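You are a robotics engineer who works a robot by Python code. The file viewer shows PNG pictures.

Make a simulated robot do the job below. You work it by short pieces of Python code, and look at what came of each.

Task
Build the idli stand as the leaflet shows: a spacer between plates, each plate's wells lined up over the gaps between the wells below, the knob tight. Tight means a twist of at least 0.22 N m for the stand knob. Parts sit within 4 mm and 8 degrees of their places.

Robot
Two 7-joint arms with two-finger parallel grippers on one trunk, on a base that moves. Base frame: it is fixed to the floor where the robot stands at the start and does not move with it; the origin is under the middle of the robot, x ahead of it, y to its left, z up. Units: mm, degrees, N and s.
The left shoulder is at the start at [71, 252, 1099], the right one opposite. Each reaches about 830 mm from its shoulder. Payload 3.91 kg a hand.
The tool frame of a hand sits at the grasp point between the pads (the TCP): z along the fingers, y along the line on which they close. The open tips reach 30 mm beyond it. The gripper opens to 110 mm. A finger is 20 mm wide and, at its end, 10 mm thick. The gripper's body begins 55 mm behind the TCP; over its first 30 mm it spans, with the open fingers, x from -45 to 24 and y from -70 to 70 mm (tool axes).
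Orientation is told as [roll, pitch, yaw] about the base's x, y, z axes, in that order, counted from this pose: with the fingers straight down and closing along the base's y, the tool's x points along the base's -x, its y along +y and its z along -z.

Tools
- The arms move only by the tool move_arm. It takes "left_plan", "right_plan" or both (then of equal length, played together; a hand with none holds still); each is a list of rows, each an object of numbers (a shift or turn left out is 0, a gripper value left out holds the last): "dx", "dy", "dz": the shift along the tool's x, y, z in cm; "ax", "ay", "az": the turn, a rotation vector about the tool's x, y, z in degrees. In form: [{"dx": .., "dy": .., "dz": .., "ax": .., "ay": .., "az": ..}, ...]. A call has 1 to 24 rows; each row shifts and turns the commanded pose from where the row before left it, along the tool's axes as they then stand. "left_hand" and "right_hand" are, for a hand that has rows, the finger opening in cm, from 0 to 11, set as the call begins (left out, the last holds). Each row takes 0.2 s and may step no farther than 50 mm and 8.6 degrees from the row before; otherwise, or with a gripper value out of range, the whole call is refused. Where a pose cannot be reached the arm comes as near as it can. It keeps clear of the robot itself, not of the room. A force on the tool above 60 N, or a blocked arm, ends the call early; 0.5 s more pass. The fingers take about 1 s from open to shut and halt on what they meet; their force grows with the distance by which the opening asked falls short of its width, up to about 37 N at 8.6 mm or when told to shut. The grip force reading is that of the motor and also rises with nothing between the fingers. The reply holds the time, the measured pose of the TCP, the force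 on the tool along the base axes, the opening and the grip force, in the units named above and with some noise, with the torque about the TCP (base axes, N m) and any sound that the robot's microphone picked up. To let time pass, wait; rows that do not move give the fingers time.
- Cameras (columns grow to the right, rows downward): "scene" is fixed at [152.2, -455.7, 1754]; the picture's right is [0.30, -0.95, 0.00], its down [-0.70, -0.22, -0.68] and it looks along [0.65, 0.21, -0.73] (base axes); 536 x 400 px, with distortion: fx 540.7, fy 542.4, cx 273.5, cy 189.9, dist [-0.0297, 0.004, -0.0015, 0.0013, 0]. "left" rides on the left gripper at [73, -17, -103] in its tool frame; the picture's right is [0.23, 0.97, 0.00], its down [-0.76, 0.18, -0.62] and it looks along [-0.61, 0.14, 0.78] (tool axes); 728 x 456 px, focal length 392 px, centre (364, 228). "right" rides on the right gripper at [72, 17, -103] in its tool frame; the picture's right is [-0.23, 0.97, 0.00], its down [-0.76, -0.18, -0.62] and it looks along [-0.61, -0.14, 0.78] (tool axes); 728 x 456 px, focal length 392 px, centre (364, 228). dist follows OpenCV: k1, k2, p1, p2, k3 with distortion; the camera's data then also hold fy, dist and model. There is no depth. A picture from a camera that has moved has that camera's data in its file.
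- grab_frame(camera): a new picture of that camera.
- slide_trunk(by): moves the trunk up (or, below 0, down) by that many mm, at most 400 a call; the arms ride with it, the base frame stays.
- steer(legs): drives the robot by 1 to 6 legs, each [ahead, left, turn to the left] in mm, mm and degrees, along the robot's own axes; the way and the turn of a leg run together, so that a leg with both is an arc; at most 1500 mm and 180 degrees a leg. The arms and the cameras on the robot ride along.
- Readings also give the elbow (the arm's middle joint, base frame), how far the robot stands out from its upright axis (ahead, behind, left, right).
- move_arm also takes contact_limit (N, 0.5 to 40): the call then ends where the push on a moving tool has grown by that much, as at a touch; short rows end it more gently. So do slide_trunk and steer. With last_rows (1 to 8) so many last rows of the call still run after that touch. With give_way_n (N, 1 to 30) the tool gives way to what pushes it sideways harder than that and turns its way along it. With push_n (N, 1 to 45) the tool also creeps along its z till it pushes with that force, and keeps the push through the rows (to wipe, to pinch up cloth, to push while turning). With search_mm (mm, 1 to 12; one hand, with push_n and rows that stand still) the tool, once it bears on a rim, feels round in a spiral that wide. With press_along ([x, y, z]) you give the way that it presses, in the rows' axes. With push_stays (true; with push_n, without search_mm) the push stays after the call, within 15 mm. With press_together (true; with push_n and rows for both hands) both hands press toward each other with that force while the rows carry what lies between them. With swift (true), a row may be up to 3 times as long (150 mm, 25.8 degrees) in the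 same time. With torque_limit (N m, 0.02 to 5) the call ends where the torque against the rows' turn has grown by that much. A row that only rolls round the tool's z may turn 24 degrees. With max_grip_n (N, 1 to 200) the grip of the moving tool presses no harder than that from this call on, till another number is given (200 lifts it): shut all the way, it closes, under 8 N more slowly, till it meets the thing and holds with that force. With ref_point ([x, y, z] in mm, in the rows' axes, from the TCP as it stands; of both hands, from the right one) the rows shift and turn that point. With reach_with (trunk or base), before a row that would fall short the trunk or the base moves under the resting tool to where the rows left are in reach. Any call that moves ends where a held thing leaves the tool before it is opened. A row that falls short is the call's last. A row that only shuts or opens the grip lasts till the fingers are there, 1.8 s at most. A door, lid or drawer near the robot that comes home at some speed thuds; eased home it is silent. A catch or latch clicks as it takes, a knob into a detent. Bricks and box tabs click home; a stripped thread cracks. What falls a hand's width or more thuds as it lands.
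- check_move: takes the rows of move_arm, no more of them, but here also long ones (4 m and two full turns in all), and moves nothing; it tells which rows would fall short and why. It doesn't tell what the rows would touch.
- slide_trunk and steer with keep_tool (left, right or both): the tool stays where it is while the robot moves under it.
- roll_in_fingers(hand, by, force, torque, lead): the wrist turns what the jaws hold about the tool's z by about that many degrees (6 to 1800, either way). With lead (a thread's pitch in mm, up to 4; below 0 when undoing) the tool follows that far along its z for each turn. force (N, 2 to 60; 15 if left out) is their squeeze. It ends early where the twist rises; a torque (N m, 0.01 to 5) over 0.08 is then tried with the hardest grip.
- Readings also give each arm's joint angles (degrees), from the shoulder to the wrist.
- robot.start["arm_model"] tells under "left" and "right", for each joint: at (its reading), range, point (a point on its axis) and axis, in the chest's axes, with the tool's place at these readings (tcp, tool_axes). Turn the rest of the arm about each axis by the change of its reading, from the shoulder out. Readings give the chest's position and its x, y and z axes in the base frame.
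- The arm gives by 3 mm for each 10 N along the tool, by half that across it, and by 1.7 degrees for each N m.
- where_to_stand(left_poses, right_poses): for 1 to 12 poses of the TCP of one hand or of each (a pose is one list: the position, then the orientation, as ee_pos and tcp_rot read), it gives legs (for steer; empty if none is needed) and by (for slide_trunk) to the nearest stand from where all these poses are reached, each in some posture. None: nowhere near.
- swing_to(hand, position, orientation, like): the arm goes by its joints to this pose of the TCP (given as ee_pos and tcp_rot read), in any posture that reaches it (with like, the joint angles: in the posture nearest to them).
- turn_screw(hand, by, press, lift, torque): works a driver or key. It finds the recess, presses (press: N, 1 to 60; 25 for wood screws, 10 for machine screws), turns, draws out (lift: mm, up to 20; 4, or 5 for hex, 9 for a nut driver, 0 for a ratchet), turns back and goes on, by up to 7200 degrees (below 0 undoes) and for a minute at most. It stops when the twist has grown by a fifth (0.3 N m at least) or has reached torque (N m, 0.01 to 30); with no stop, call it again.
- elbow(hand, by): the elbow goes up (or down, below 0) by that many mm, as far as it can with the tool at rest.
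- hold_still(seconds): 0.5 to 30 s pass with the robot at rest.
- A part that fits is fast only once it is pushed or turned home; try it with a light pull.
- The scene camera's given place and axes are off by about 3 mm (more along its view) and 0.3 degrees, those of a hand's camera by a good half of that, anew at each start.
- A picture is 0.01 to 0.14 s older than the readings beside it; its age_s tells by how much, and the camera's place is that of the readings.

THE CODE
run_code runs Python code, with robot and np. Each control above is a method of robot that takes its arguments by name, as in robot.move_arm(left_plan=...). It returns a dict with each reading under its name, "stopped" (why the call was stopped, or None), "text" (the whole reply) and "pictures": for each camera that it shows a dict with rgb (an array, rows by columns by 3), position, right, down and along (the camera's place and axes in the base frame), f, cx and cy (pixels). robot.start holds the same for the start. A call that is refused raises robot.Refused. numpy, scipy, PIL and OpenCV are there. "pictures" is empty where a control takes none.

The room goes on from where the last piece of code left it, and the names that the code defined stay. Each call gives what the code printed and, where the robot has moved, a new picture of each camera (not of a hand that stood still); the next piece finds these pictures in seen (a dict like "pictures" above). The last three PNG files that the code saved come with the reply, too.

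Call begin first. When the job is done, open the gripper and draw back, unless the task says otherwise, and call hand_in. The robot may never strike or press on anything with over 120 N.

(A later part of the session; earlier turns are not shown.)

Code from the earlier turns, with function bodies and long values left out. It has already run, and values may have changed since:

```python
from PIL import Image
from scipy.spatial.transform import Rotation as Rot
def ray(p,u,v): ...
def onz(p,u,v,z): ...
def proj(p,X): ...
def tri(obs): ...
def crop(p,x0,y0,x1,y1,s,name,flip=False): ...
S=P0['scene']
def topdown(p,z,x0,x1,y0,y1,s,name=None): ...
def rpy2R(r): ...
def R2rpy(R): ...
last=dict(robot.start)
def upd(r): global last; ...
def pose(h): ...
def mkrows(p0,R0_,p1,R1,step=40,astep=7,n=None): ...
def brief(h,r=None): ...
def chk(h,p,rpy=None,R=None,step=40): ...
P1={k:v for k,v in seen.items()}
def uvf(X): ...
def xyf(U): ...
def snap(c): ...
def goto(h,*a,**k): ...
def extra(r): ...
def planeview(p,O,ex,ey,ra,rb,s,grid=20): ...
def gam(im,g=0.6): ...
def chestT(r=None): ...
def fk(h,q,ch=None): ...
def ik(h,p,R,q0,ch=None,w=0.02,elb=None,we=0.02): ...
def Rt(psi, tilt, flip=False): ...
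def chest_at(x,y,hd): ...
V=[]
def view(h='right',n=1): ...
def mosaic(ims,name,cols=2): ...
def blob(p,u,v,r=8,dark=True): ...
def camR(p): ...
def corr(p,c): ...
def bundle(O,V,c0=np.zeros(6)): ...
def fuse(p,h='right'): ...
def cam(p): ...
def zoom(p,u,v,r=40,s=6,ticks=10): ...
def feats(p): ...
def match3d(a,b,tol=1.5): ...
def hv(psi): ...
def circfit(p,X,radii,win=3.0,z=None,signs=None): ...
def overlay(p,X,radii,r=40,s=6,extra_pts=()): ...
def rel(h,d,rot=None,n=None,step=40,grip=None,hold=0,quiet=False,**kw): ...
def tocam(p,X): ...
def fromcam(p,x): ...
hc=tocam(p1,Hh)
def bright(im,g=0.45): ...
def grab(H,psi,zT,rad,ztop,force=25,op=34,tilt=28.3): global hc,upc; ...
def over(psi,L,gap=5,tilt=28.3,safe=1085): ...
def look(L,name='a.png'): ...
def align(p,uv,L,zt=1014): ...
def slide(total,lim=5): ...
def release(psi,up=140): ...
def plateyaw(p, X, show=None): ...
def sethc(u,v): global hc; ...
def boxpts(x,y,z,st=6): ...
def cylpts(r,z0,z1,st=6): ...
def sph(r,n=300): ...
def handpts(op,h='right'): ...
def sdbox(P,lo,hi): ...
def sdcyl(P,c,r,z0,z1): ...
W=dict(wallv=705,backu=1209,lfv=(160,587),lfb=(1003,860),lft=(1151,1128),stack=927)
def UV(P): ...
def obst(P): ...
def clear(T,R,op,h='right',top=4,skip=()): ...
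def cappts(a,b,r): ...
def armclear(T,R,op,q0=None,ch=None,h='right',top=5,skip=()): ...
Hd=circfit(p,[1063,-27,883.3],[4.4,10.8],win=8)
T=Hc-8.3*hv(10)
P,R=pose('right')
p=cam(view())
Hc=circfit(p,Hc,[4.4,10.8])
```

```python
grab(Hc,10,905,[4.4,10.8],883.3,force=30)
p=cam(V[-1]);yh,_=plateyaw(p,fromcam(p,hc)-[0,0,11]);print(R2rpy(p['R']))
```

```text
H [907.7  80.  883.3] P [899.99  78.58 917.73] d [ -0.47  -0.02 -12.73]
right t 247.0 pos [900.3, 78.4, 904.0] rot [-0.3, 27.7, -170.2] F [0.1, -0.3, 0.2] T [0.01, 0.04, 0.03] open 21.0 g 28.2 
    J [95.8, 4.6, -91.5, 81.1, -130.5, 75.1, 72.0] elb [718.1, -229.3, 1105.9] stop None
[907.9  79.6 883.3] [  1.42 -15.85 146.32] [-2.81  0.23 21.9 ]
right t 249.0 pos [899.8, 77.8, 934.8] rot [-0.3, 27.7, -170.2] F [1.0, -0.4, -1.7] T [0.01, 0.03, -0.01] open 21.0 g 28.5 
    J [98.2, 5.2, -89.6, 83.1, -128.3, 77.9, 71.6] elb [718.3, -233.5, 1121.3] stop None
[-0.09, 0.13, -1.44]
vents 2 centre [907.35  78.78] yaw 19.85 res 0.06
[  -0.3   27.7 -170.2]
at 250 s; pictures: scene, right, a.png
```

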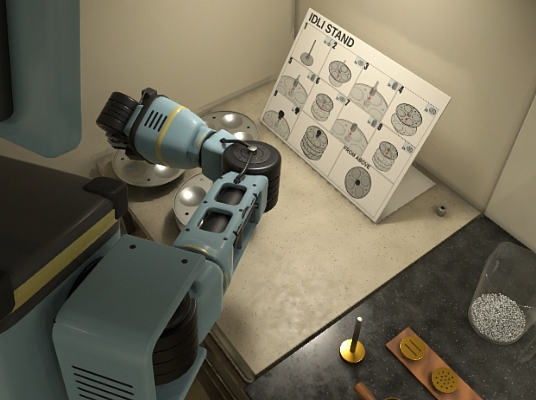

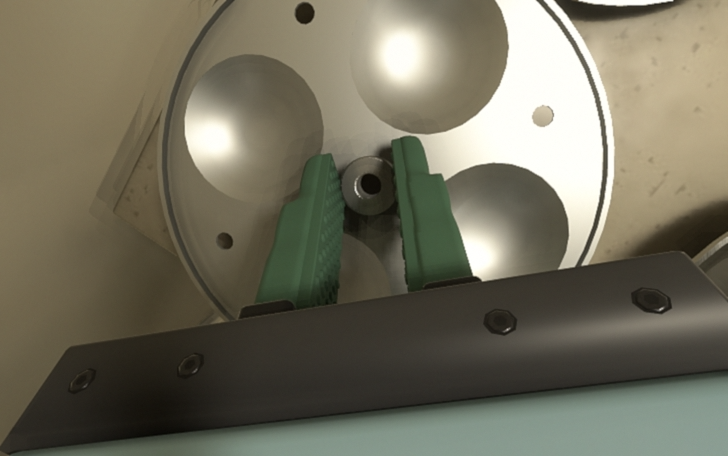

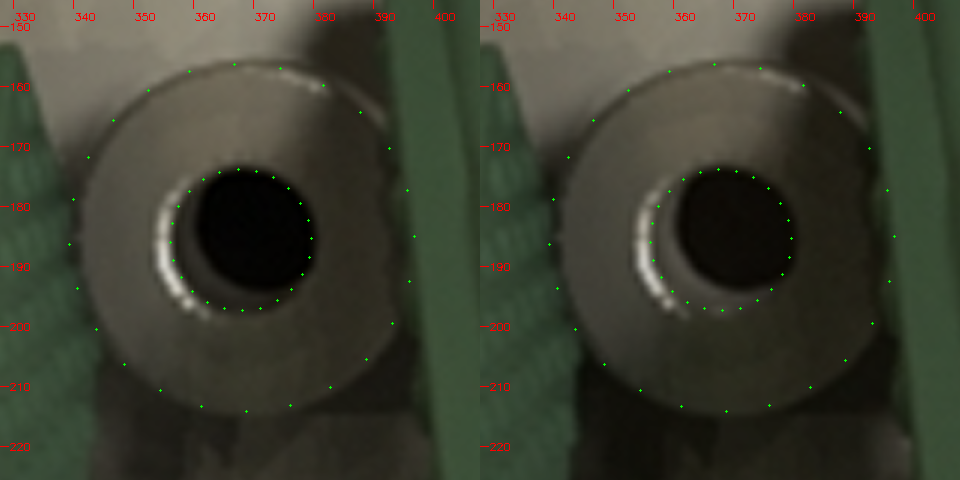

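```python
sethc(368.7,185.3)
rod=np.array([816.2,-118.3,1014])
p=over(-5.3,12,tilt=27.8,gap=4)
plateyaw(p,fromcam(p,hc)-[0,0,11])
```

```text
right t 255.8 pos [808.6, -115.5, 1053.3] rot [-0.2, 27.8, 175.1] F [-0.8, 0.3, -1.9] T [0.0, -0.01, -0.01] open 21.0 g 28.1 
    J [105.4, 37.5, -79.0, 124.9, -116.9, 98.5, 87.7] elb [676.1, -411.6, 1172.4] stop None
bottom [ 816.46 -117.87 1019.74] up [-0.  0.  1.]
axis px [[373.04 181.35]]
vents 2 centre [ 816.14 -117.68] yaw 5.36 res 0.22
at 256 s; pictures: scene, right, a.png
```

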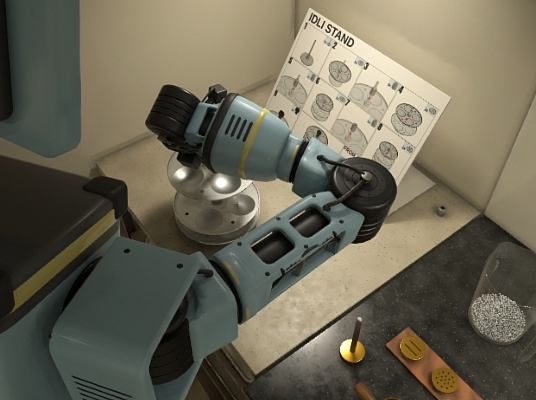

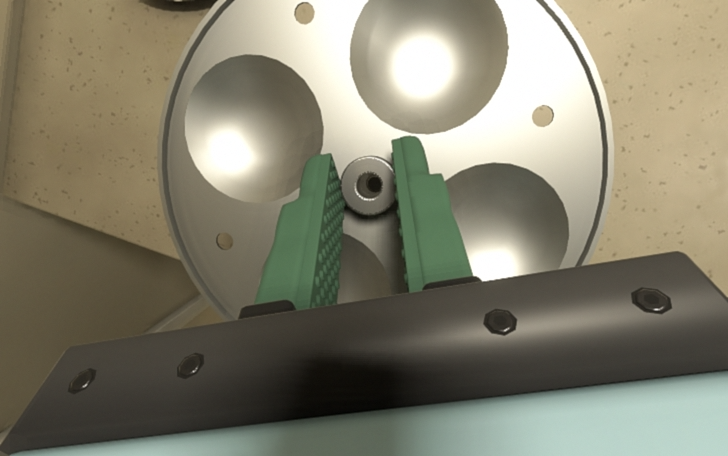

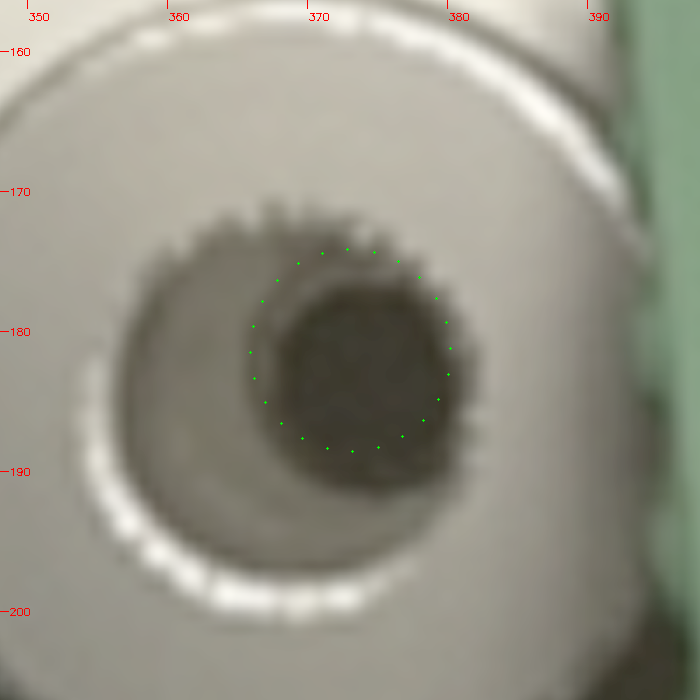

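```python
d=align(p,(375,183.5),12)
rel('right',[d[0]*0.4,d[1]*0.9,-2],rot=[0,0,-0.5],hold=2,quiet=True)
p=look(12,'b.png')
r=rel('right',[0,0,-15],n=5,contact_limit=5,hold=2);print(r.get('right_mean force'))
p=look(12)
```

```text
rod seen [ 815.38 -118.4  1014.  ] bottom [ 816.46 -117.87 1019.74] d [-1.09 -0.54 -5.74]
bottom [ 816.01 -119.02 1018.02] up [0. 0. 1.]
axis px [[372.66 181.68]]
right t 259.0 pos [807.5, -116.8, 1036.6] rot [-0.2, 27.6, 174.6] F [0.6, 1.0, -0.6] T [-0.03, 0.0, -0.02] open 21.0 g 28.5 
    J [104.5, 37.8, -81.2, 125.3, -118.9, 97.1, 89.0] elb [672.5, -411.7, 1167.1] stop None
[0.09, -0.27, -1.2]
bottom [ 814.82 -118.93 1003.04] up [0. 0. 1.]
axis px [[369.03 185.1 ]]
at 260 s; pictures: scene, right, b.png, a.png
```

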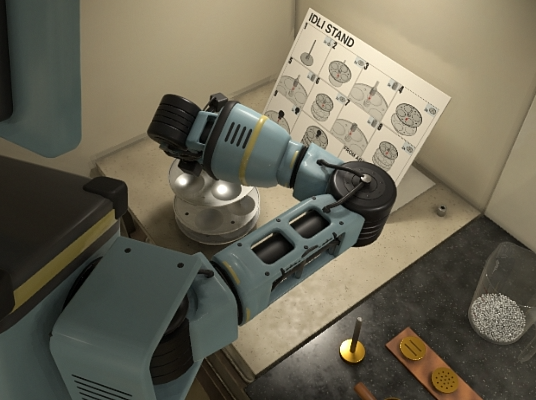

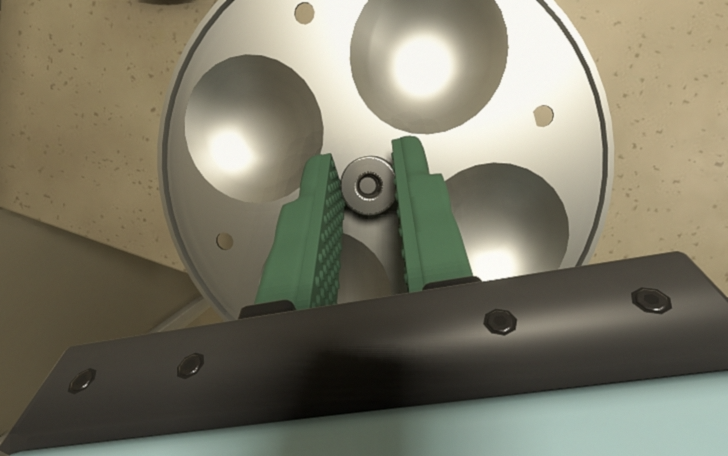

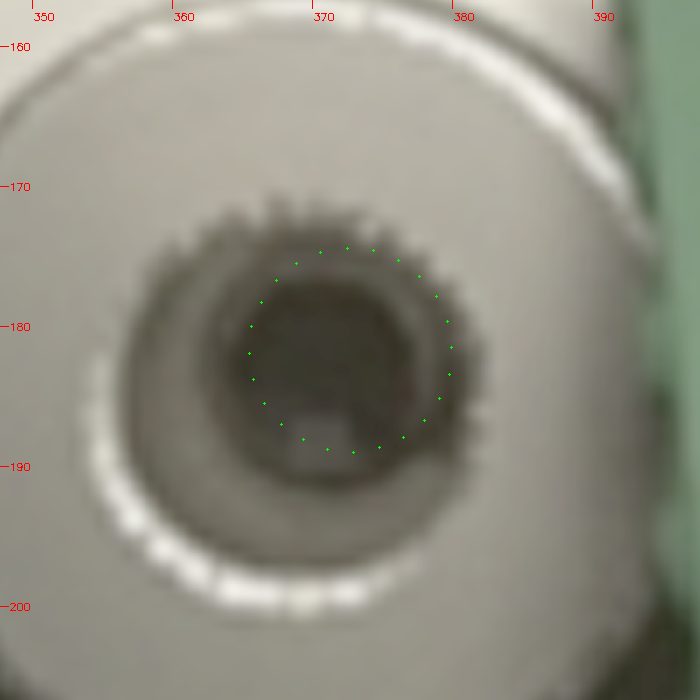

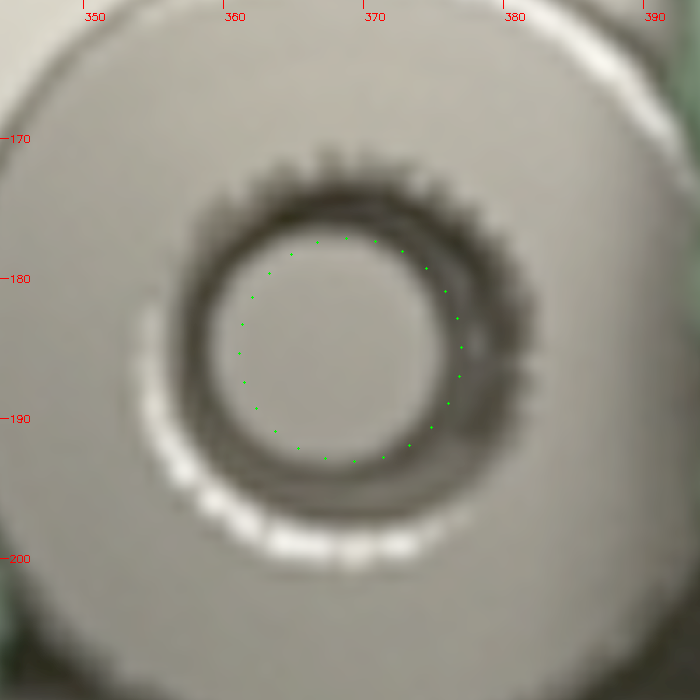

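```python
d=align(p,(367.3,185),12)
rel('right',[d[0]+0.3,d[1],0],hold=2,quiet=True)
slide(49,lim=7)
```

```text
rod seen [ 815.05 -118.32 1014.  ] bottom [ 814.82 -118.93 1003.04] d [ 0.22  0.62 10.96]
  >> stopped in row 4 (right hand): the force on the tool changed by as much as was asked; the commanded pose now lies on the row's line, as far along as the tool got
[809.7, -115.5, 1031.8] None
at 261 s; pictures: scene, right
```

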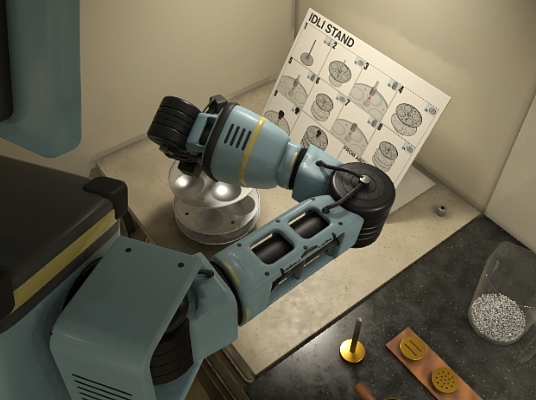

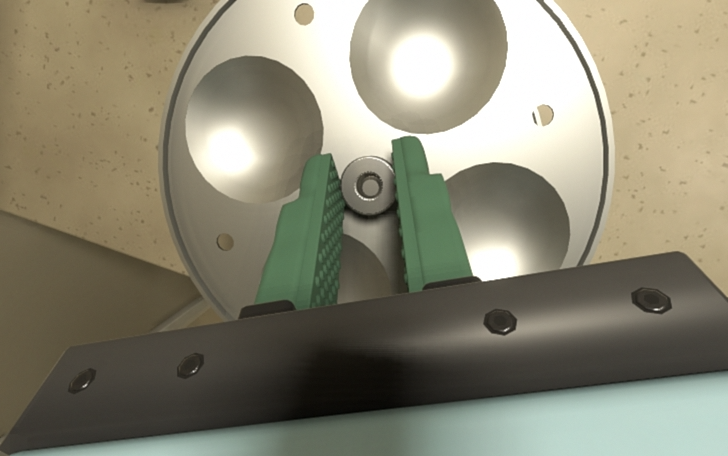

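```python
r=upd(robot.hold_still(seconds=1));print(r.get('right_mean force'));brief('right')
p=look(12)
```

```text
[-0.03, -0.01, -0.33]
right t 262.4 pos [809.7, -115.5, 1031.8] rot [-0.2, 27.6, 174.6] F [1.1, 1.1, 0.2] T [-0.02, 0.0, 0.01] open 21.0 g 28.9 
    J [103.9, 37.6, -81.4, 125.1, -119.6, 96.9, 89.0] elb [676.0, -409.0, 1162.8] stop None
bottom [ 816.3  -117.22  997.88] up [0. 0. 1.]
axis px [[367.62 186.42]]
at 263 s; pictures: scene, a.png
```

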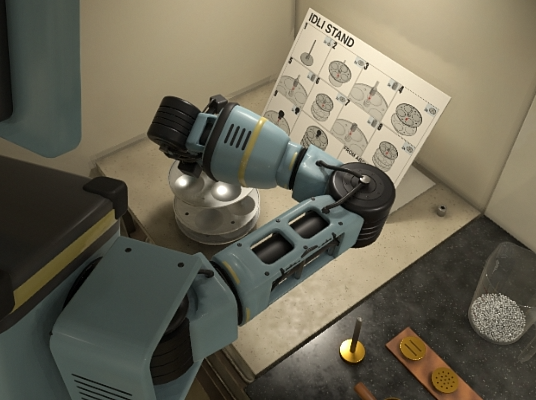

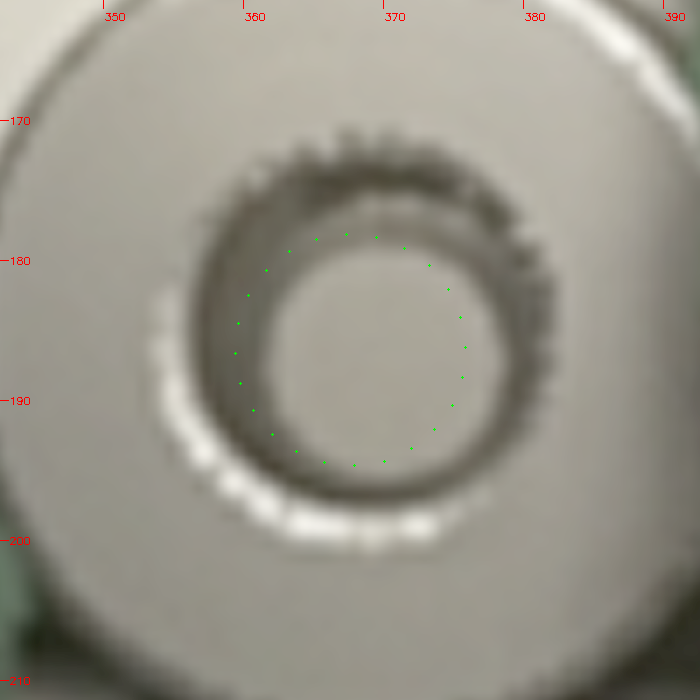

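```python
rel('right',[-0.3,-0.7,1.0],hold=2,quiet=True)
p=look(12,'b.png')
r=rel('right',[0,0,-6],n=6,contact_limit=7,hold=2);print(r.get('right_mean force'))
p=look(12)
```

```text
bottom [ 815.61 -119.48  998.78] up [0. 0. 1.]
axis px [[367.88 186.18]]
right t 265.9 pos [807.9, -116.8, 1025.0] rot [-0.2, 27.9, 174.5] F [0.2, -0.8, -1.0] T [0.02, 0.04, -0.01] open 21.0 g 28.7 
    J [103.2, 37.9, -81.8, 125.5, -120.7, 96.5, 89.3] elb [674.0, -416.1, 1162.3] stop None
[-0.24, -0.56, -0.78]
bottom [ 815.61 -118.26  991.98] up [-0.  0.  1.]
axis px [[365.87 187.82]]
at 266 s; pictures: scene, right, b.png, a.png
```

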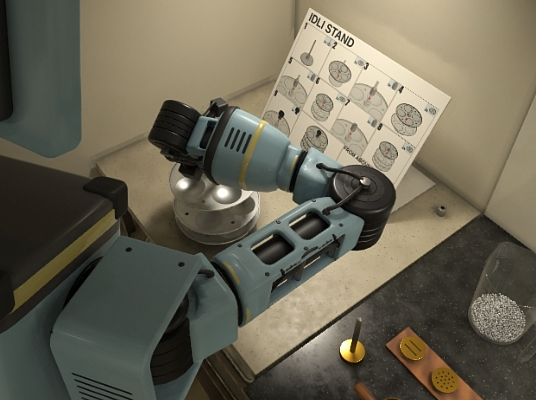

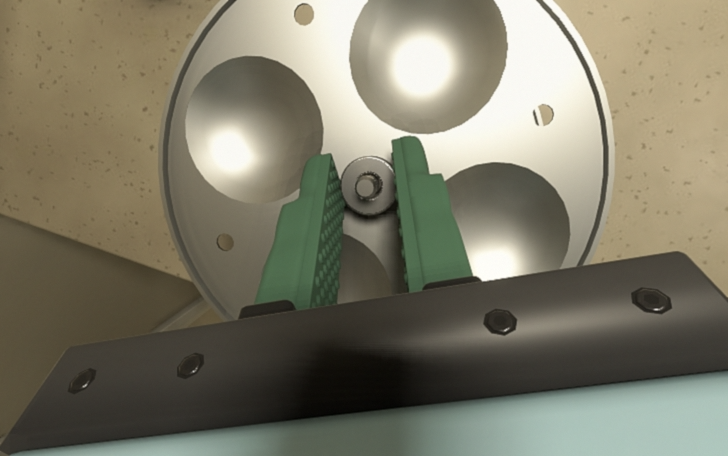

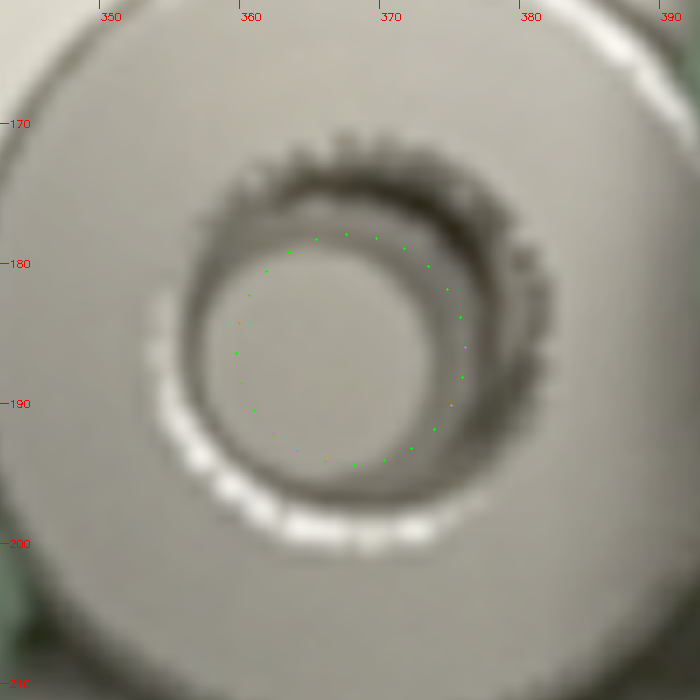

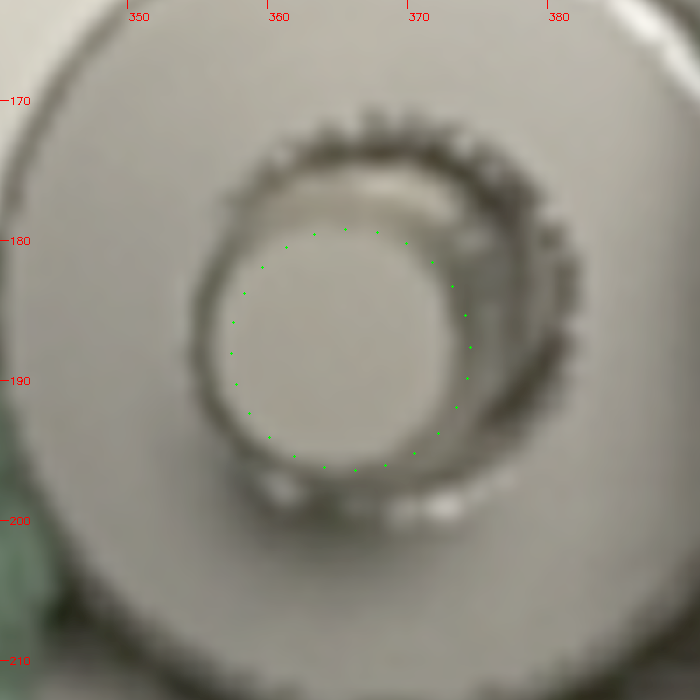

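```python
slide(38,lim=7)
p=cam(V[-1]);plateyaw(p,fromcam(p,hc)-[0,0,11])
```

```text
[808.9, -118.5, 993.0] [0.26, 1.61, -0.43]
  >> stopped in row 9 (right hand): the force on the tool changed by as much as was asked; the commanded pose now lies on the row's line, as far along as the tool got
[-0.01, -0.55, 0.1]
right t 272.0 pos [808.3, -116.7, 987.5] rot [-0.3, 28.0, 174.4] F [-0.6, 0.2, 0.3] T [0.0, 0.03, -0.04] open 21.0 g 27.8 
    J [99.0, 38.1, -84.7, 125.2, -126.7, 94.0, 90.0] elb [671.3, -413.6, 1138.7] stop None
top [ 815.01 -118.32  966.08]
vents 2 centre [ 814.92 -118.18] yaw 4.99 res 0.2
at 272 s; pictures: scene, right
```

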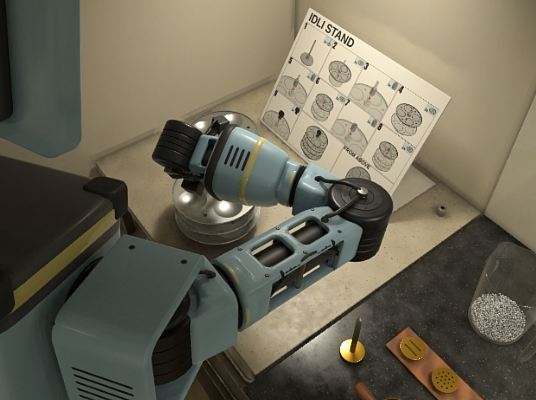

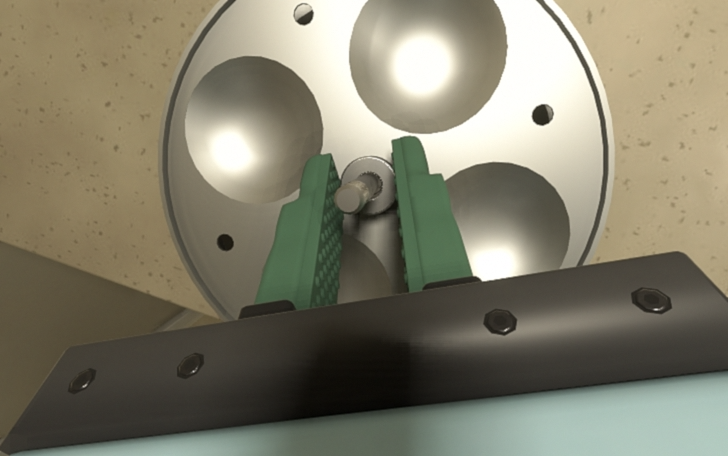

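```python
release(-5);W['stack']=960
p=cam(view());y3,_=plateyaw(p,np.array([815.5,-118,955.2]))
jug,e=tri([(S,497,318),(P1['right'],252,166),(P1['left'],88,100)]);print(jug,uvf(jug),e)
print(tri([(S,359.5,318.5),(P1['right'],312,122)]))
_obst=obst
def obst(P):
    d=_obst(P);d['jug']=sdcyl(P,jug,80,860,1070);d['plunger']=sdcyl(P,[606,-455],25,860,1000);return d
s3=np.array([978,-569,880.])
for psi in (-35,-25,-15,-5,5):
    T=s3-8.3*hv(psi);T[2]=897;print(psi,armclear(T,Rt(psi,28.3),34,skip=('table',)))
```

```text
vents 3 centre [ 814.55 -118.13] yaw 4.94 res 0.05
[ 751.28 -696.21  868.73] [1014.74 -139.39  868.73] [2.914473783806661, 1.8985605515164514, 1.7557424722641393]
(array([ 610.07, -455.27,  977.84]), [2.746909669134826, 2.746909669134886])
-35 (array([  91.,   56.,  -79.,   57., -116.,   57.,   44.]), 0.0, [(9.6, 'body', 'leaf'), (29.5, 'flange', 'leaf'), (40.1, 'box', 'leaf'), (43.9, 'fing', 'leaf'), (44.9, 'wrist', 'leaf')])
-25 (array([  89.,   57.,  -77.,   57., -111.,   54.,   30.]), 0.0, [(16.5, 'body', 'leaf'), (39.0, 'fore', 'jug'), (39.8, 'flange', 'leaf'), (46.2, 'cam', 'back'), (48.0, 'fing', 'leaf')])
-15 (array([  87.,   58.,  -73.,   56., -105.,   53.,   15.]), 0.0, [(23.2, 'body', 'leaf'), (27.0, 'fore', 'jug'), (41.3, 'cam', 'back'), (49.9, 'flange', 'leaf'), (50.9, 'fore', 'plunger')])
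-5 (array([  85.,   57.,  -68.,   53., -100.,   53.,   -2.]), 0.0, [(15.4, 'fore', 'jug'), (29.6, 'body', 'leaf'), (37.6, 'cam', 'back'), (46.6, 'fore', 'plunger'), (52.6, 'wrist', 'jug')])
5 (array([ 83.,  56., -62.,  48., -95.,  56., -19.]), 0.0, [(6.1, 'fore', 'jug'), (35.2, 'cam', 'back'), (35.7, 'body', 'leaf'), (40.6, 'wrist', 'jug'), (41.3, 'fore', 'plunger')])
at 276 s; pictures: scene, right
```

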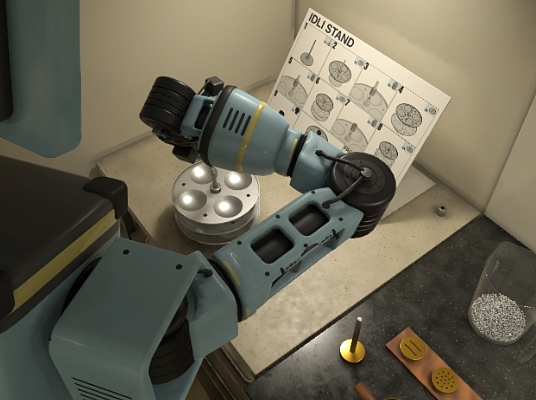

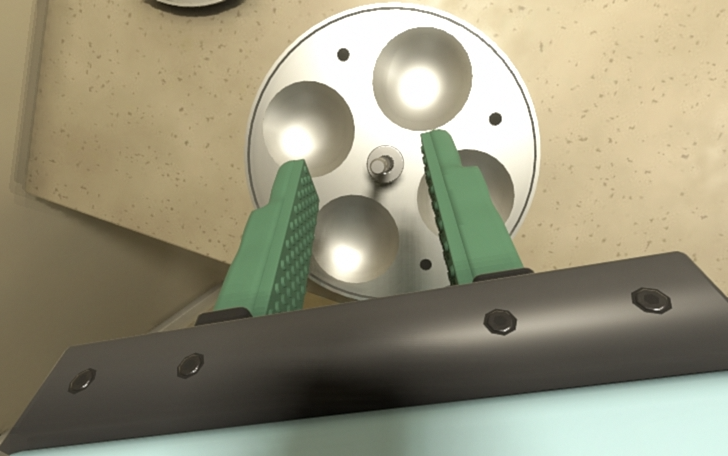

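```python
def pathclear(ways,op,h='right',n=5,skip=('table',),start=None):
    P,R=start or pose(h);q=last[h+'_joint angles'];worst=[];me=0
    for T,R1 in ways:
        rv=Rot.from_matrix(R.T@R1).as_rotvec()
        for t in np.linspace(0,1,n+1)[1:]:
            q,e,c=armclear(P+(np.array(T)-P)*t,R@Rot.from_rotvec(rv*t).as_matrix(),op,q0=q,h=h,top=2,skip=skip);worst+=c;me=max(me,e)
        P,R=np.array(T,float),R1
    seen_=set();o=[]
    for w in sorted(worst):
        if w[1:] not in seen_: o.append(w);seen_.add(w[1:])
    print('ik err',me,o[:5],q);return o[0][0]
ways=[([810,-380,1080],Rt(-20,28.3)),(xyf([1040,88,1050]),Rt(-20,28.3))]
if pathclear(ways,42)>15:
    for T,R in ways: goto('right',T,R=R,step=30,quiet=True)
brief('right');p=cam(view())
Image.fromarray(overlay(p,s3,[4.7,8.8])).save('a.png')
```

```text
ik err 0 [(33.2, 'fing', 'rod'), (50.0, 'fing', 'leaf'), (83.3, 'body', 'jug'), (83.3, 'fing', 'stack'), (126.0, 'fore', 'plunger')] [ 101.   74.  -73.   89. -109.   74.   36.]
right t 280.0 pos [904.1, -523.9, 1049.8] rot [-0.1, 28.2, 159.7] F [0.6, -0.1, 0.6] T [0.01, 0.02, 0.02] open 41.8 g 0.1 
    J [100.5, 73.3, -73.2, 88.9, -109.5, 74.0, 36.6] elb [515.9, -543.1, 1181.1] stop None
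at 280 s; pictures: scene, right, a.png
```

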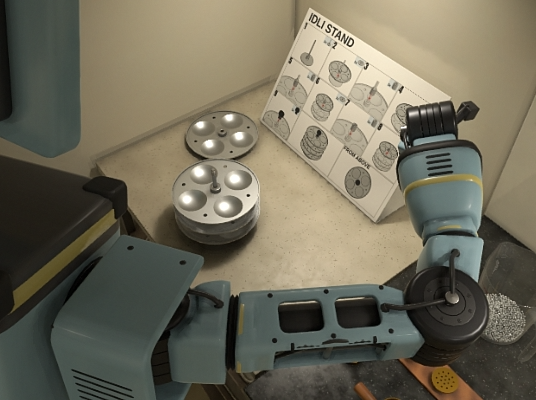

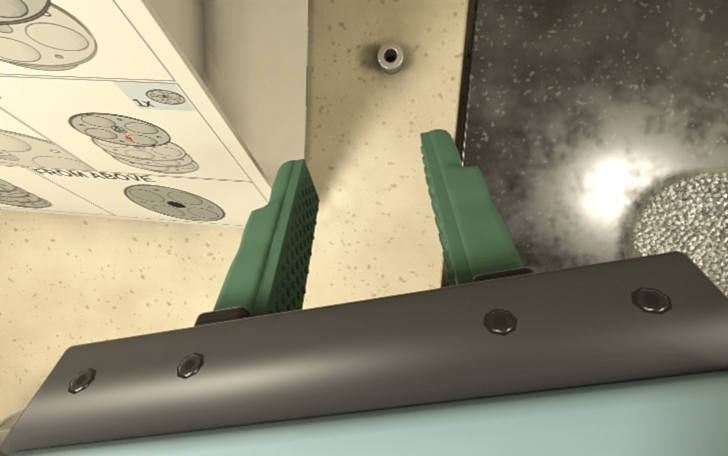

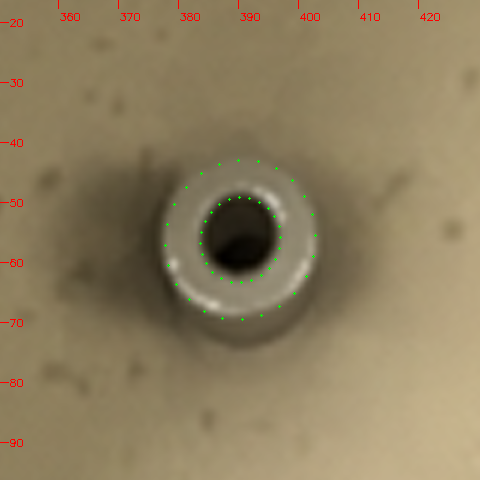

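```python
def onboard(p,u,v):
    o,d=ray(p,u,v);o,d=uvf(o),uvf(d);b=np.array(W['lfb'],float);t=np.array(W['lft'],float);e=(t-b);n=np.array([e[1],-e[0]])
    s=-((o[[0,2]]-b)@n)/(d[[0,2]]@n);return o+s*d
print(onboard(p,143,0),onboard(p,205,95),onboard(p,270,188),uvf(onz(p,309,5,861)),uvf(onz(p,306,150,861)))
H=circfit(p,s3,[4.7,8.8]);print(H,uvf(H))
T=H-8.3*hv(-20);T[2]=935
ways=[(xyf([1085,90,980]),Rt(-20,28.3)),(T,Rt(-20,28.3))]
if pathclear(ways+[(T-[0,0,38],Rt(-20,28.3))],36)>12:
    for T,R in ways: goto('right',T,R=R,step=20,grip=36,quiet=True,contact_limit=8)
brief('right')
```

```text
[1105.48  165.12 1045.57] [1081.98  167.62 1003.02] [1033.07  169.65  914.46] [1166.18  159.12  861.  ] [1059.48  159.07  861.  ]
[ 978.4 -569.1  880. ] [1127.88   95.01  880.  ]
ik err 0 [(15.7, 'body', 'leaf'), (33.4, 'fore', 'jug'), (35.1, 'fing', 'leaf'), (82.8, 'body', 'jug')] [  88.   57.  -75.   57. -108.   53.   23.]
right t 286.9 pos [971.5, -567.4, 934.9] rot [-0.1, 28.3, 159.5] F [-0.2, 0.2, -0.2] T [0.01, 0.02, 0.0] open 35.6 g 0.0 
    J [91.4, 59.3, -74.5, 59.5, -108.6, 57.8, 23.3] elb [584.0, -501.1, 1138.3] stop None
at 287 s; pictures: scene, right
```

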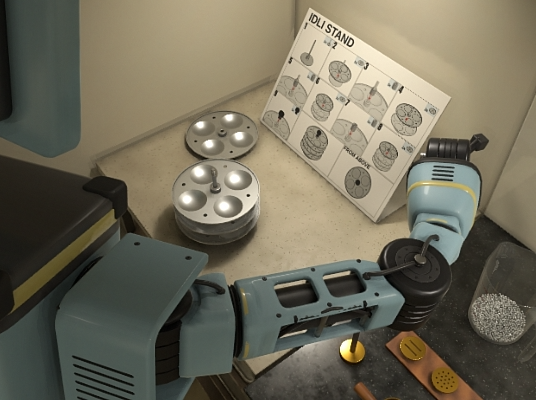

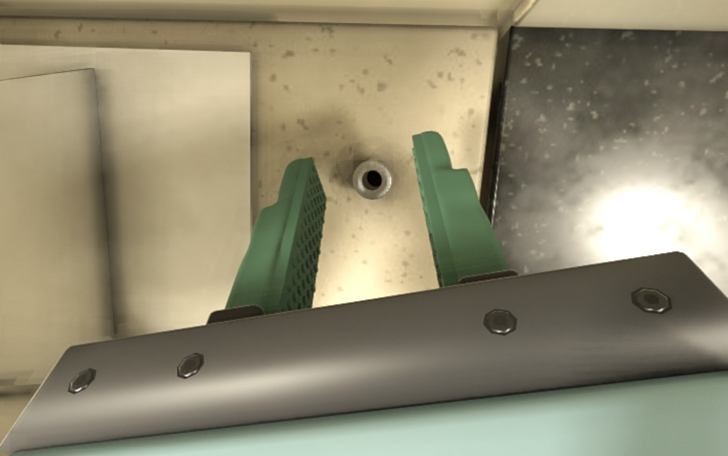

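```python
grab(H,-20,897,[4.7,8.8],880)
```

```text
H [ 979.4 -568.7  880. ] P [ 970.33 -565.53  909.12] d [  1.27  -0.34 -12.12]
right t 291.4 pos [971.8, -565.3, 896.9] rot [-0.1, 28.3, 160.1] F [1.6, 0.2, -0.1] T [0.02, 0.02, 0.0] open 17.3 g 21.4 
    J [89.3, 57.5, -77.4, 56.4, -106.9, 52.5, 22.4] elb [584.7, -494.8, 1124.8] stop None
[ 978.5 -569.4  880. ] [  1.05 -15.   141.98] [-1.24  1.61 18.53]
right t 293.4 pos [970.7, -566.6, 928.6] rot [-0.1, 28.3, 160.1] F [0.2, 0.0, -1.6] T [-0.02, -0.01, -0.01] open 17.3 g 21.7 
    J [92.0, 59.2, -76.7, 59.3, -107.5, 56.4, 23.1] elb [581.9, -502.7, 1139.1] stop None
[-0.03, -0.06, 0.06]
at 294 s; pictures: scene, right, a.png
```

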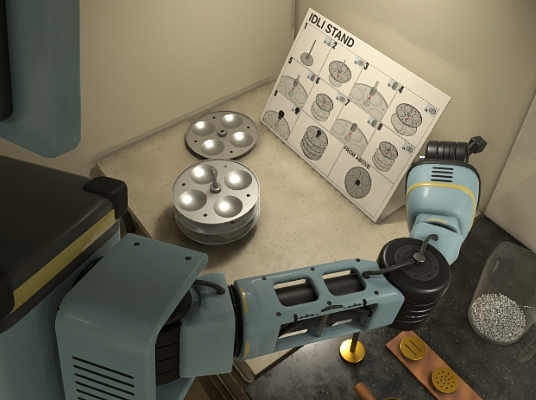

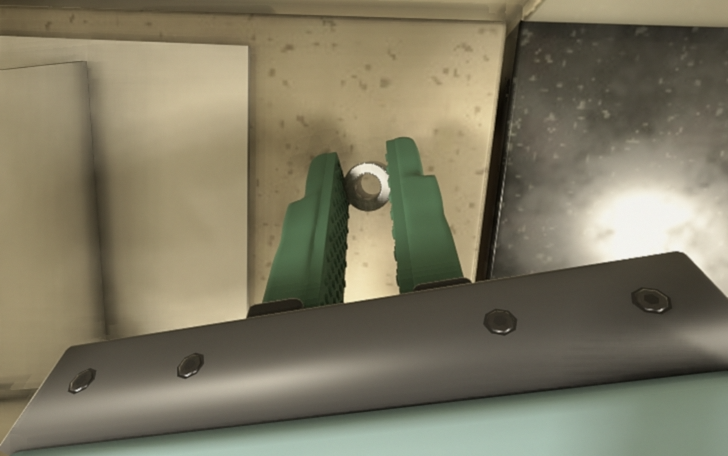

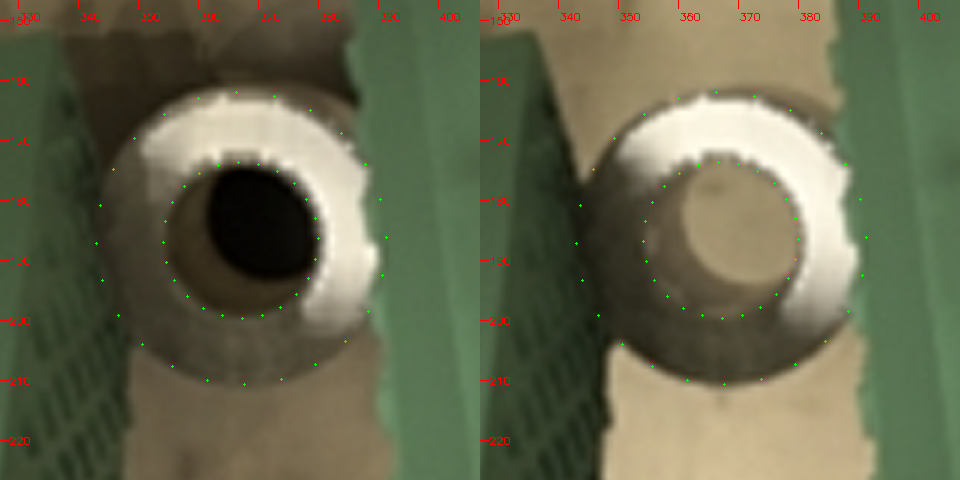

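```python
for T,R in [(xyf([1085,90,980]),Rt(-20,28.3)),(xyf([1030,88,1050]),Rt(-20,28.3)),([810,-380,1085],Rt(-10,28.3))]:
    goto('right',T,R=R,step=25,quiet=True)
rod=np.array([815.3,-118.3,1014])
p=over(10,20,gap=4)
```

```text
right t 303.6 pos [809.1, -120.0, 1053.9] rot [0.2, 28.2, -169.8] F [0.3, 0.1, -0.4] T [0.03, -0.02, 0.01] open 17.3 g 21.6 
    J [104.6, 42.3, -77.5, 126.8, -115.4, 91.2, 71.5] elb [658.7, -432.5, 1171.5] stop None
bottom [ 816.99 -120.17 1018.07] up [0.   0.01 1.  ]
axis px [[372.88 181.67]]
at 304 s; pictures: scene, right, a.png
```

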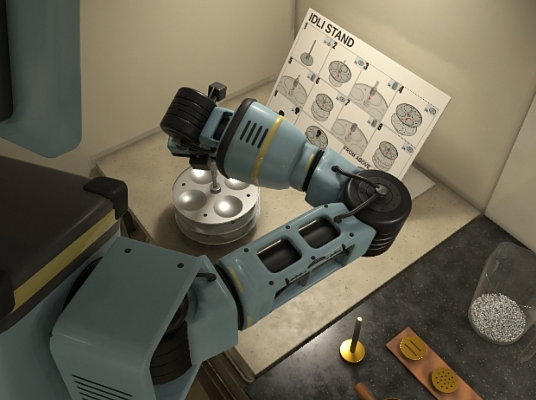

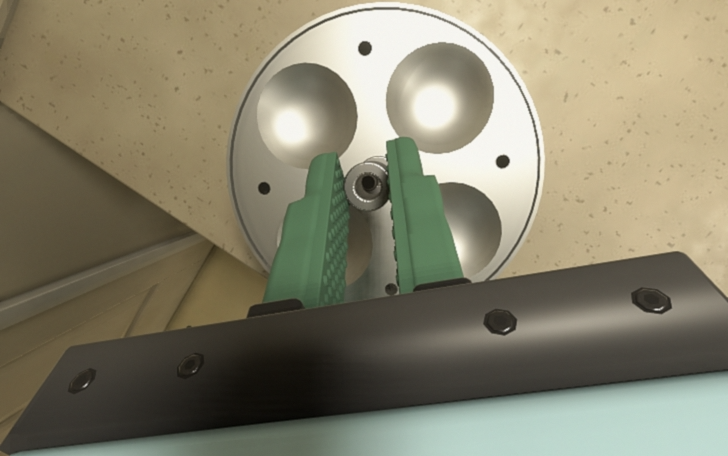

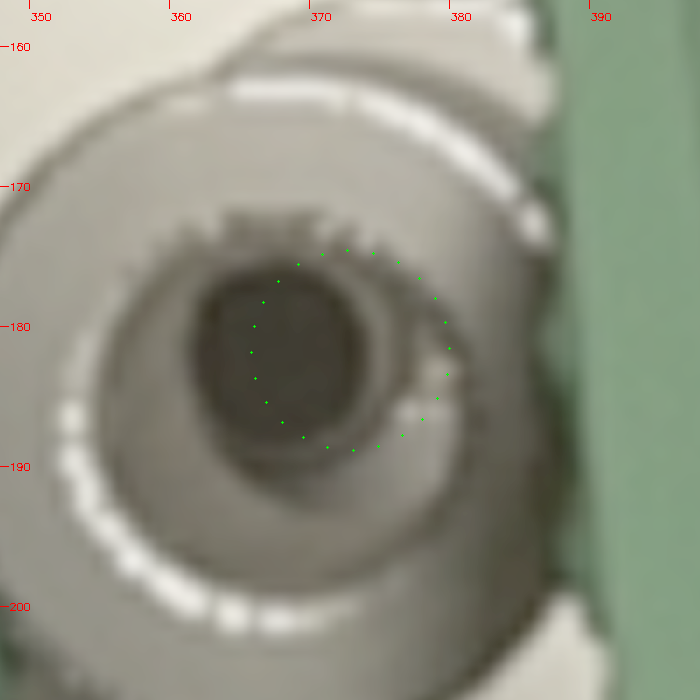

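```python
d=align(p,(367,182.3),20)
rel('right',[d[0]*0.85,d[1]*0.85,-1],hold=2,quiet=True)
p=look(20)
```

```text
rod seen [ 816.78 -117.67 1014.  ] bottom [ 816.99 -120.17 1018.07] d [-0.21  2.5  -4.07]
bottom [ 815.59 -117.4  1015.26] up [0.   0.01 1.  ]
axis px [[372.3  182.18]]
at 305 s; pictures: scene, a.png
```

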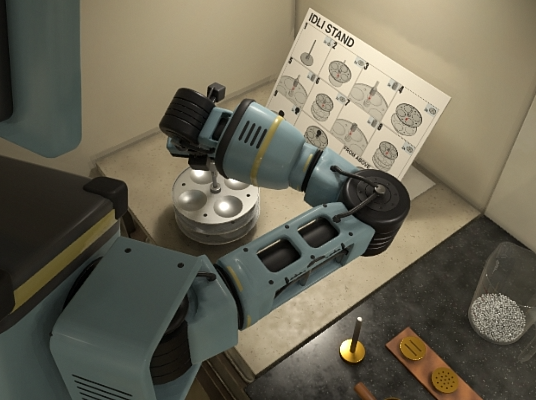

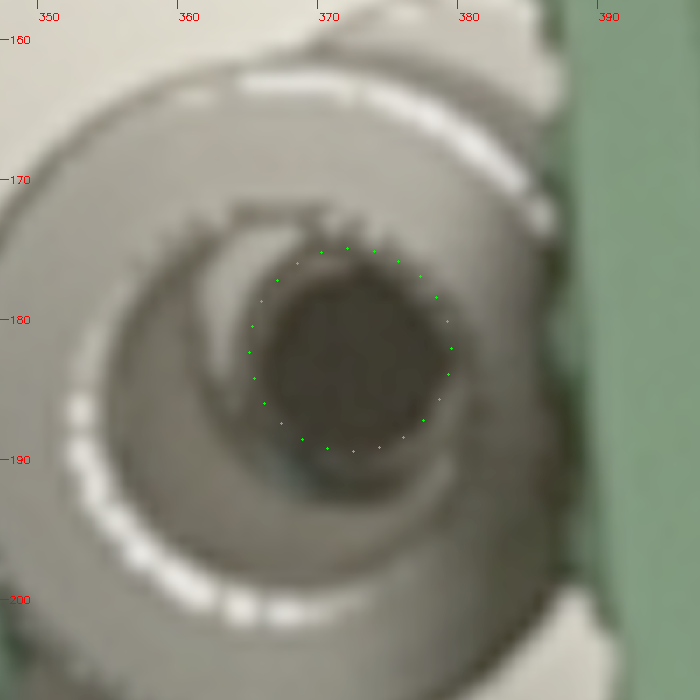

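```python
ok=slide(50,lim=7)
if not ok:
    r=upd(robot.hold_still(seconds=1));print(r.get('right_mean force'));p=look(20)
```

```text
[808.1, -117.8, 1026.3] [0.17, -0.28, -0.51]
[808.0, -118.3, 1015.8] [0.13, 0.13, -0.09]
[809.0, -118.2, 1007.0] [-0.04, 0.13, -0.01]
  >> stopped in row 9 (right hand): the force on the tool changed by as much as was asked; the commanded pose now lies on the row's line, as far along as the tool got
[-0.38, -0.19, 0.01]
right t 312.5 pos [808.4, -118.1, 1002.1] rot [0.2, 28.0, -169.9] F [-0.3, -0.2, 0.6] T [0.0, -0.01, 0.0] open 17.3 g 21.4 
    J [99.2, 42.4, -81.9, 126.7, -123.3, 87.1, 72.7] elb [656.5, -432.0, 1144.2] stop None
top [ 816.38 -117.89  986.35]
at 313 s; pictures: scene, right
```

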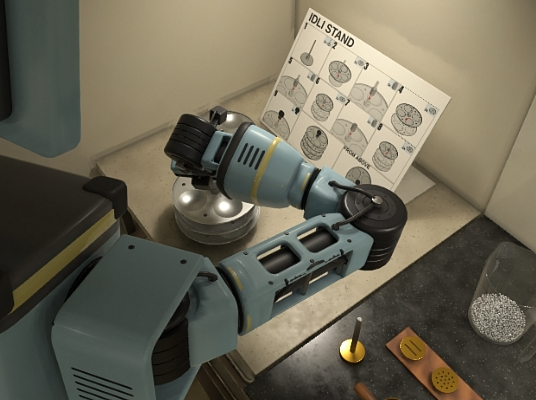

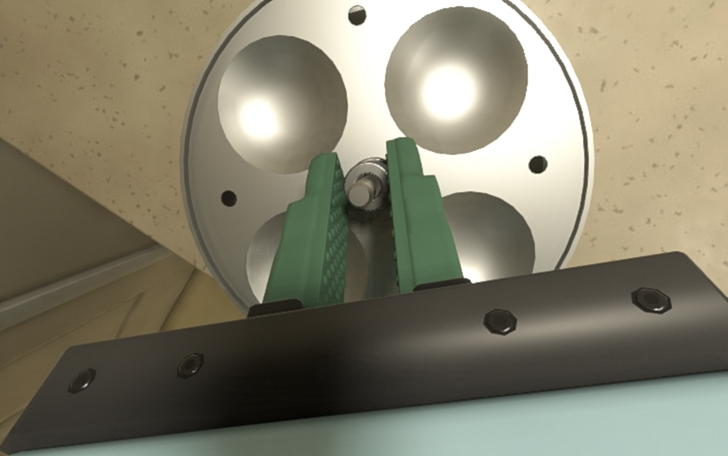

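```python
release(10)
ways=[([930,-60,1085],Rt(15,28.3)),([1020,-35,1060],Rt(15,28.3))]
if pathclear(ways,42)>15:
    for T,R in ways: goto('right',T,R=R,step=30,quiet=True)
brief('right');p=cam(view());nD=len(V)-1
Hd=circfit(p,[1063,-27,883.3],[4.4,10.8],win=6);yd,_=plateyaw(p,Hd-[0,0,11]);print(Hd,uvf(Hd))
Image.fromarray(overlay(p,Hd,[4.4,10.8])).save('a.png')
for psi in (-10,0,15,30,45):
    T=Hd-8.3*hv(psi);T[2]=905;print(psi,armclear(T,Rt(psi,28.3),34,skip=('table',)))
```

```text
ik err 0 [(35.9, 'fing', 'rod'), (84.7, 'fing', 'stack'), (100.8, 'box', 'rod'), (110.7, 'fing', 'wall'), (116.0, 'body', 'wall')] [ 108.   14.  -78.   67. -114.   76.   38.]
right t 318.6 pos [1020.5, -35.2, 1059.3] rot [0.3, 28.4, -165.0] F [0.1, 0.4, 0.1] T [0.0, 0.0, -0.02] open 41.8 g 0.0 
    J [107.1, 13.6, -77.8, 67.3, -115.1, 76.7, 38.5] elb [725.6, -284.3, 1180.2] stop None
vents 2 centre [1063.45  -28.83] yaw 39.75 res 0.13
[1063.2  -29.4  883.3] [887.79 585.74 883.3 ]
-10 (array([  97.,   -3.,  -85.,   38., -127.,   66.,   57.]), 0.0, [(20.4, 'fore', 'rod'), (60.8, 'fore', 'stack'), (74.2, 'body', 'wall'), (81.8, 'body', 'stack'), (82.0, 'box', 'stack')])
0 (array([  96.,    1.,  -84.,   43., -125.,   63.,   48.]), 0.0, [(19.0, 'fore', 'rod'), (59.3, 'fore', 'stack'), (77.6, 'box', 'stack'), (80.8, 'body', 'wall'), (85.6, 'wrist', 'stack')])
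15 (array([  95.,    5.,  -82.,   46., -119.,   59.,   30.]), 0.0, [(21.5, 'fore', 'rod'), (57.6, 'fore', 'stack'), (79.5, 'box', 'stack'), (80.3, 'wrist', 'stack'), (83.7, 'flange', 'stack')])
30 (array([  94.,    6.,  -78.,   44., -112.,   57.,    8.]), 0.0, [(24.8, 'fore', 'rod'), (57.5, 'fore', 'stack'), (77.6, 'box', 'stack'), (81.7, 'wrist', 'stack'), (84.6, 'flange', 'stack')])
45 (array([  94.,    5.,  -73.,   37., -105.,   59.,  -17.]), 0.0, [(30.3, 'fore', 'rod'), (59.0, 'fore', 'stack'), (79.5, 'box', 'stack'), (83.3, 'body', 'stack'), (88.2, 'fing', 'leaf')])
at 319 s; pictures: scene, right, a.png
```

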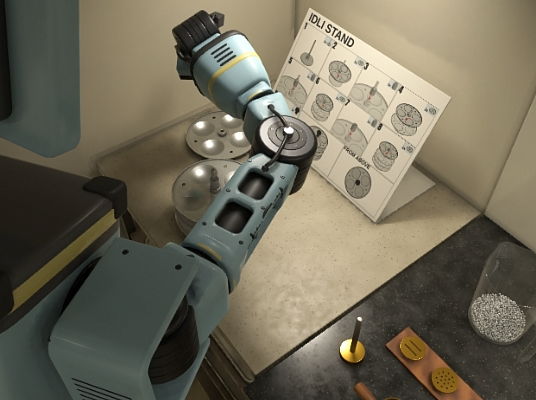

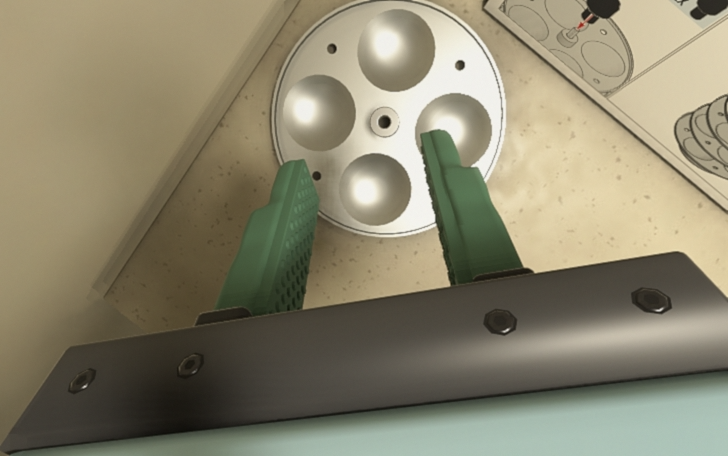

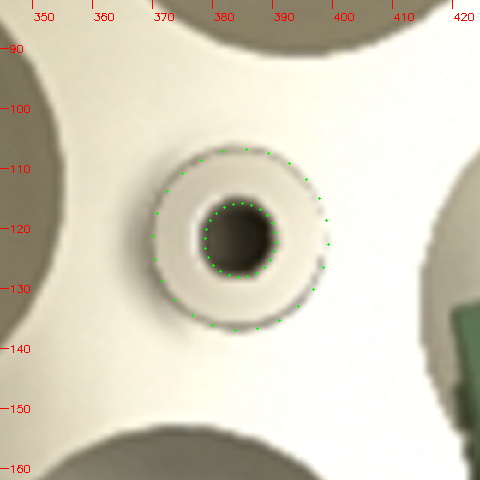

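```python
T=Hd-8.3*hv(20);T[2]=945
goto('right',T,R=Rt(20,28.3),step=25,grip=36)
P,R=pose('right');print(armclear(P,R,36,skip=('table',)));print(armclear(P-[0,0,40],R,36,skip=('table',)))
p=cam(view());Hd=circfit(p,Hd,[4.4,10.8]);yd,_=plateyaw(p,Hd-[0,0,11]);print(Hd)
```

```text
right t 320.5 pos [1053.6, -31.0, 945.1] rot [-0.4, 28.6, -160.3] F [-0.2, -0.2, -0.2] T [-0.02, 0.0, 0.0] open 35.9 g 0.0 
    J [98.0, 7.5, -79.8, 50.4, -116.3, 62.1, 25.1] elb [722.0, -246.7, 1127.3] stop None
(array([  98.,    8.,  -80.,   50., -116.,   62.,   25.]), 0.0, [(49.3, 'fore', 'rod'), (90.6, 'fing', 'wall'), (91.2, 'fore', 'stack'), (91.7, 'box', 'stack'), (96.3, 'cam', 'wall')])
(array([  95.,    6.,  -81.,   47., -117.,   58.,   24.]), 0.0, [(20.9, 'fore', 'rod'), (56.7, 'fore', 'stack'), (78.7, 'box', 'stack'), (78.7, 'wrist', 'stack'), (81.6, 'flange', 'stack')])
vents 2 centre [1062.21  -28.28] yaw 39.75 res 0.1
[1062.3  -28.4  883.3]
at 321 s; pictures: scene, right
```

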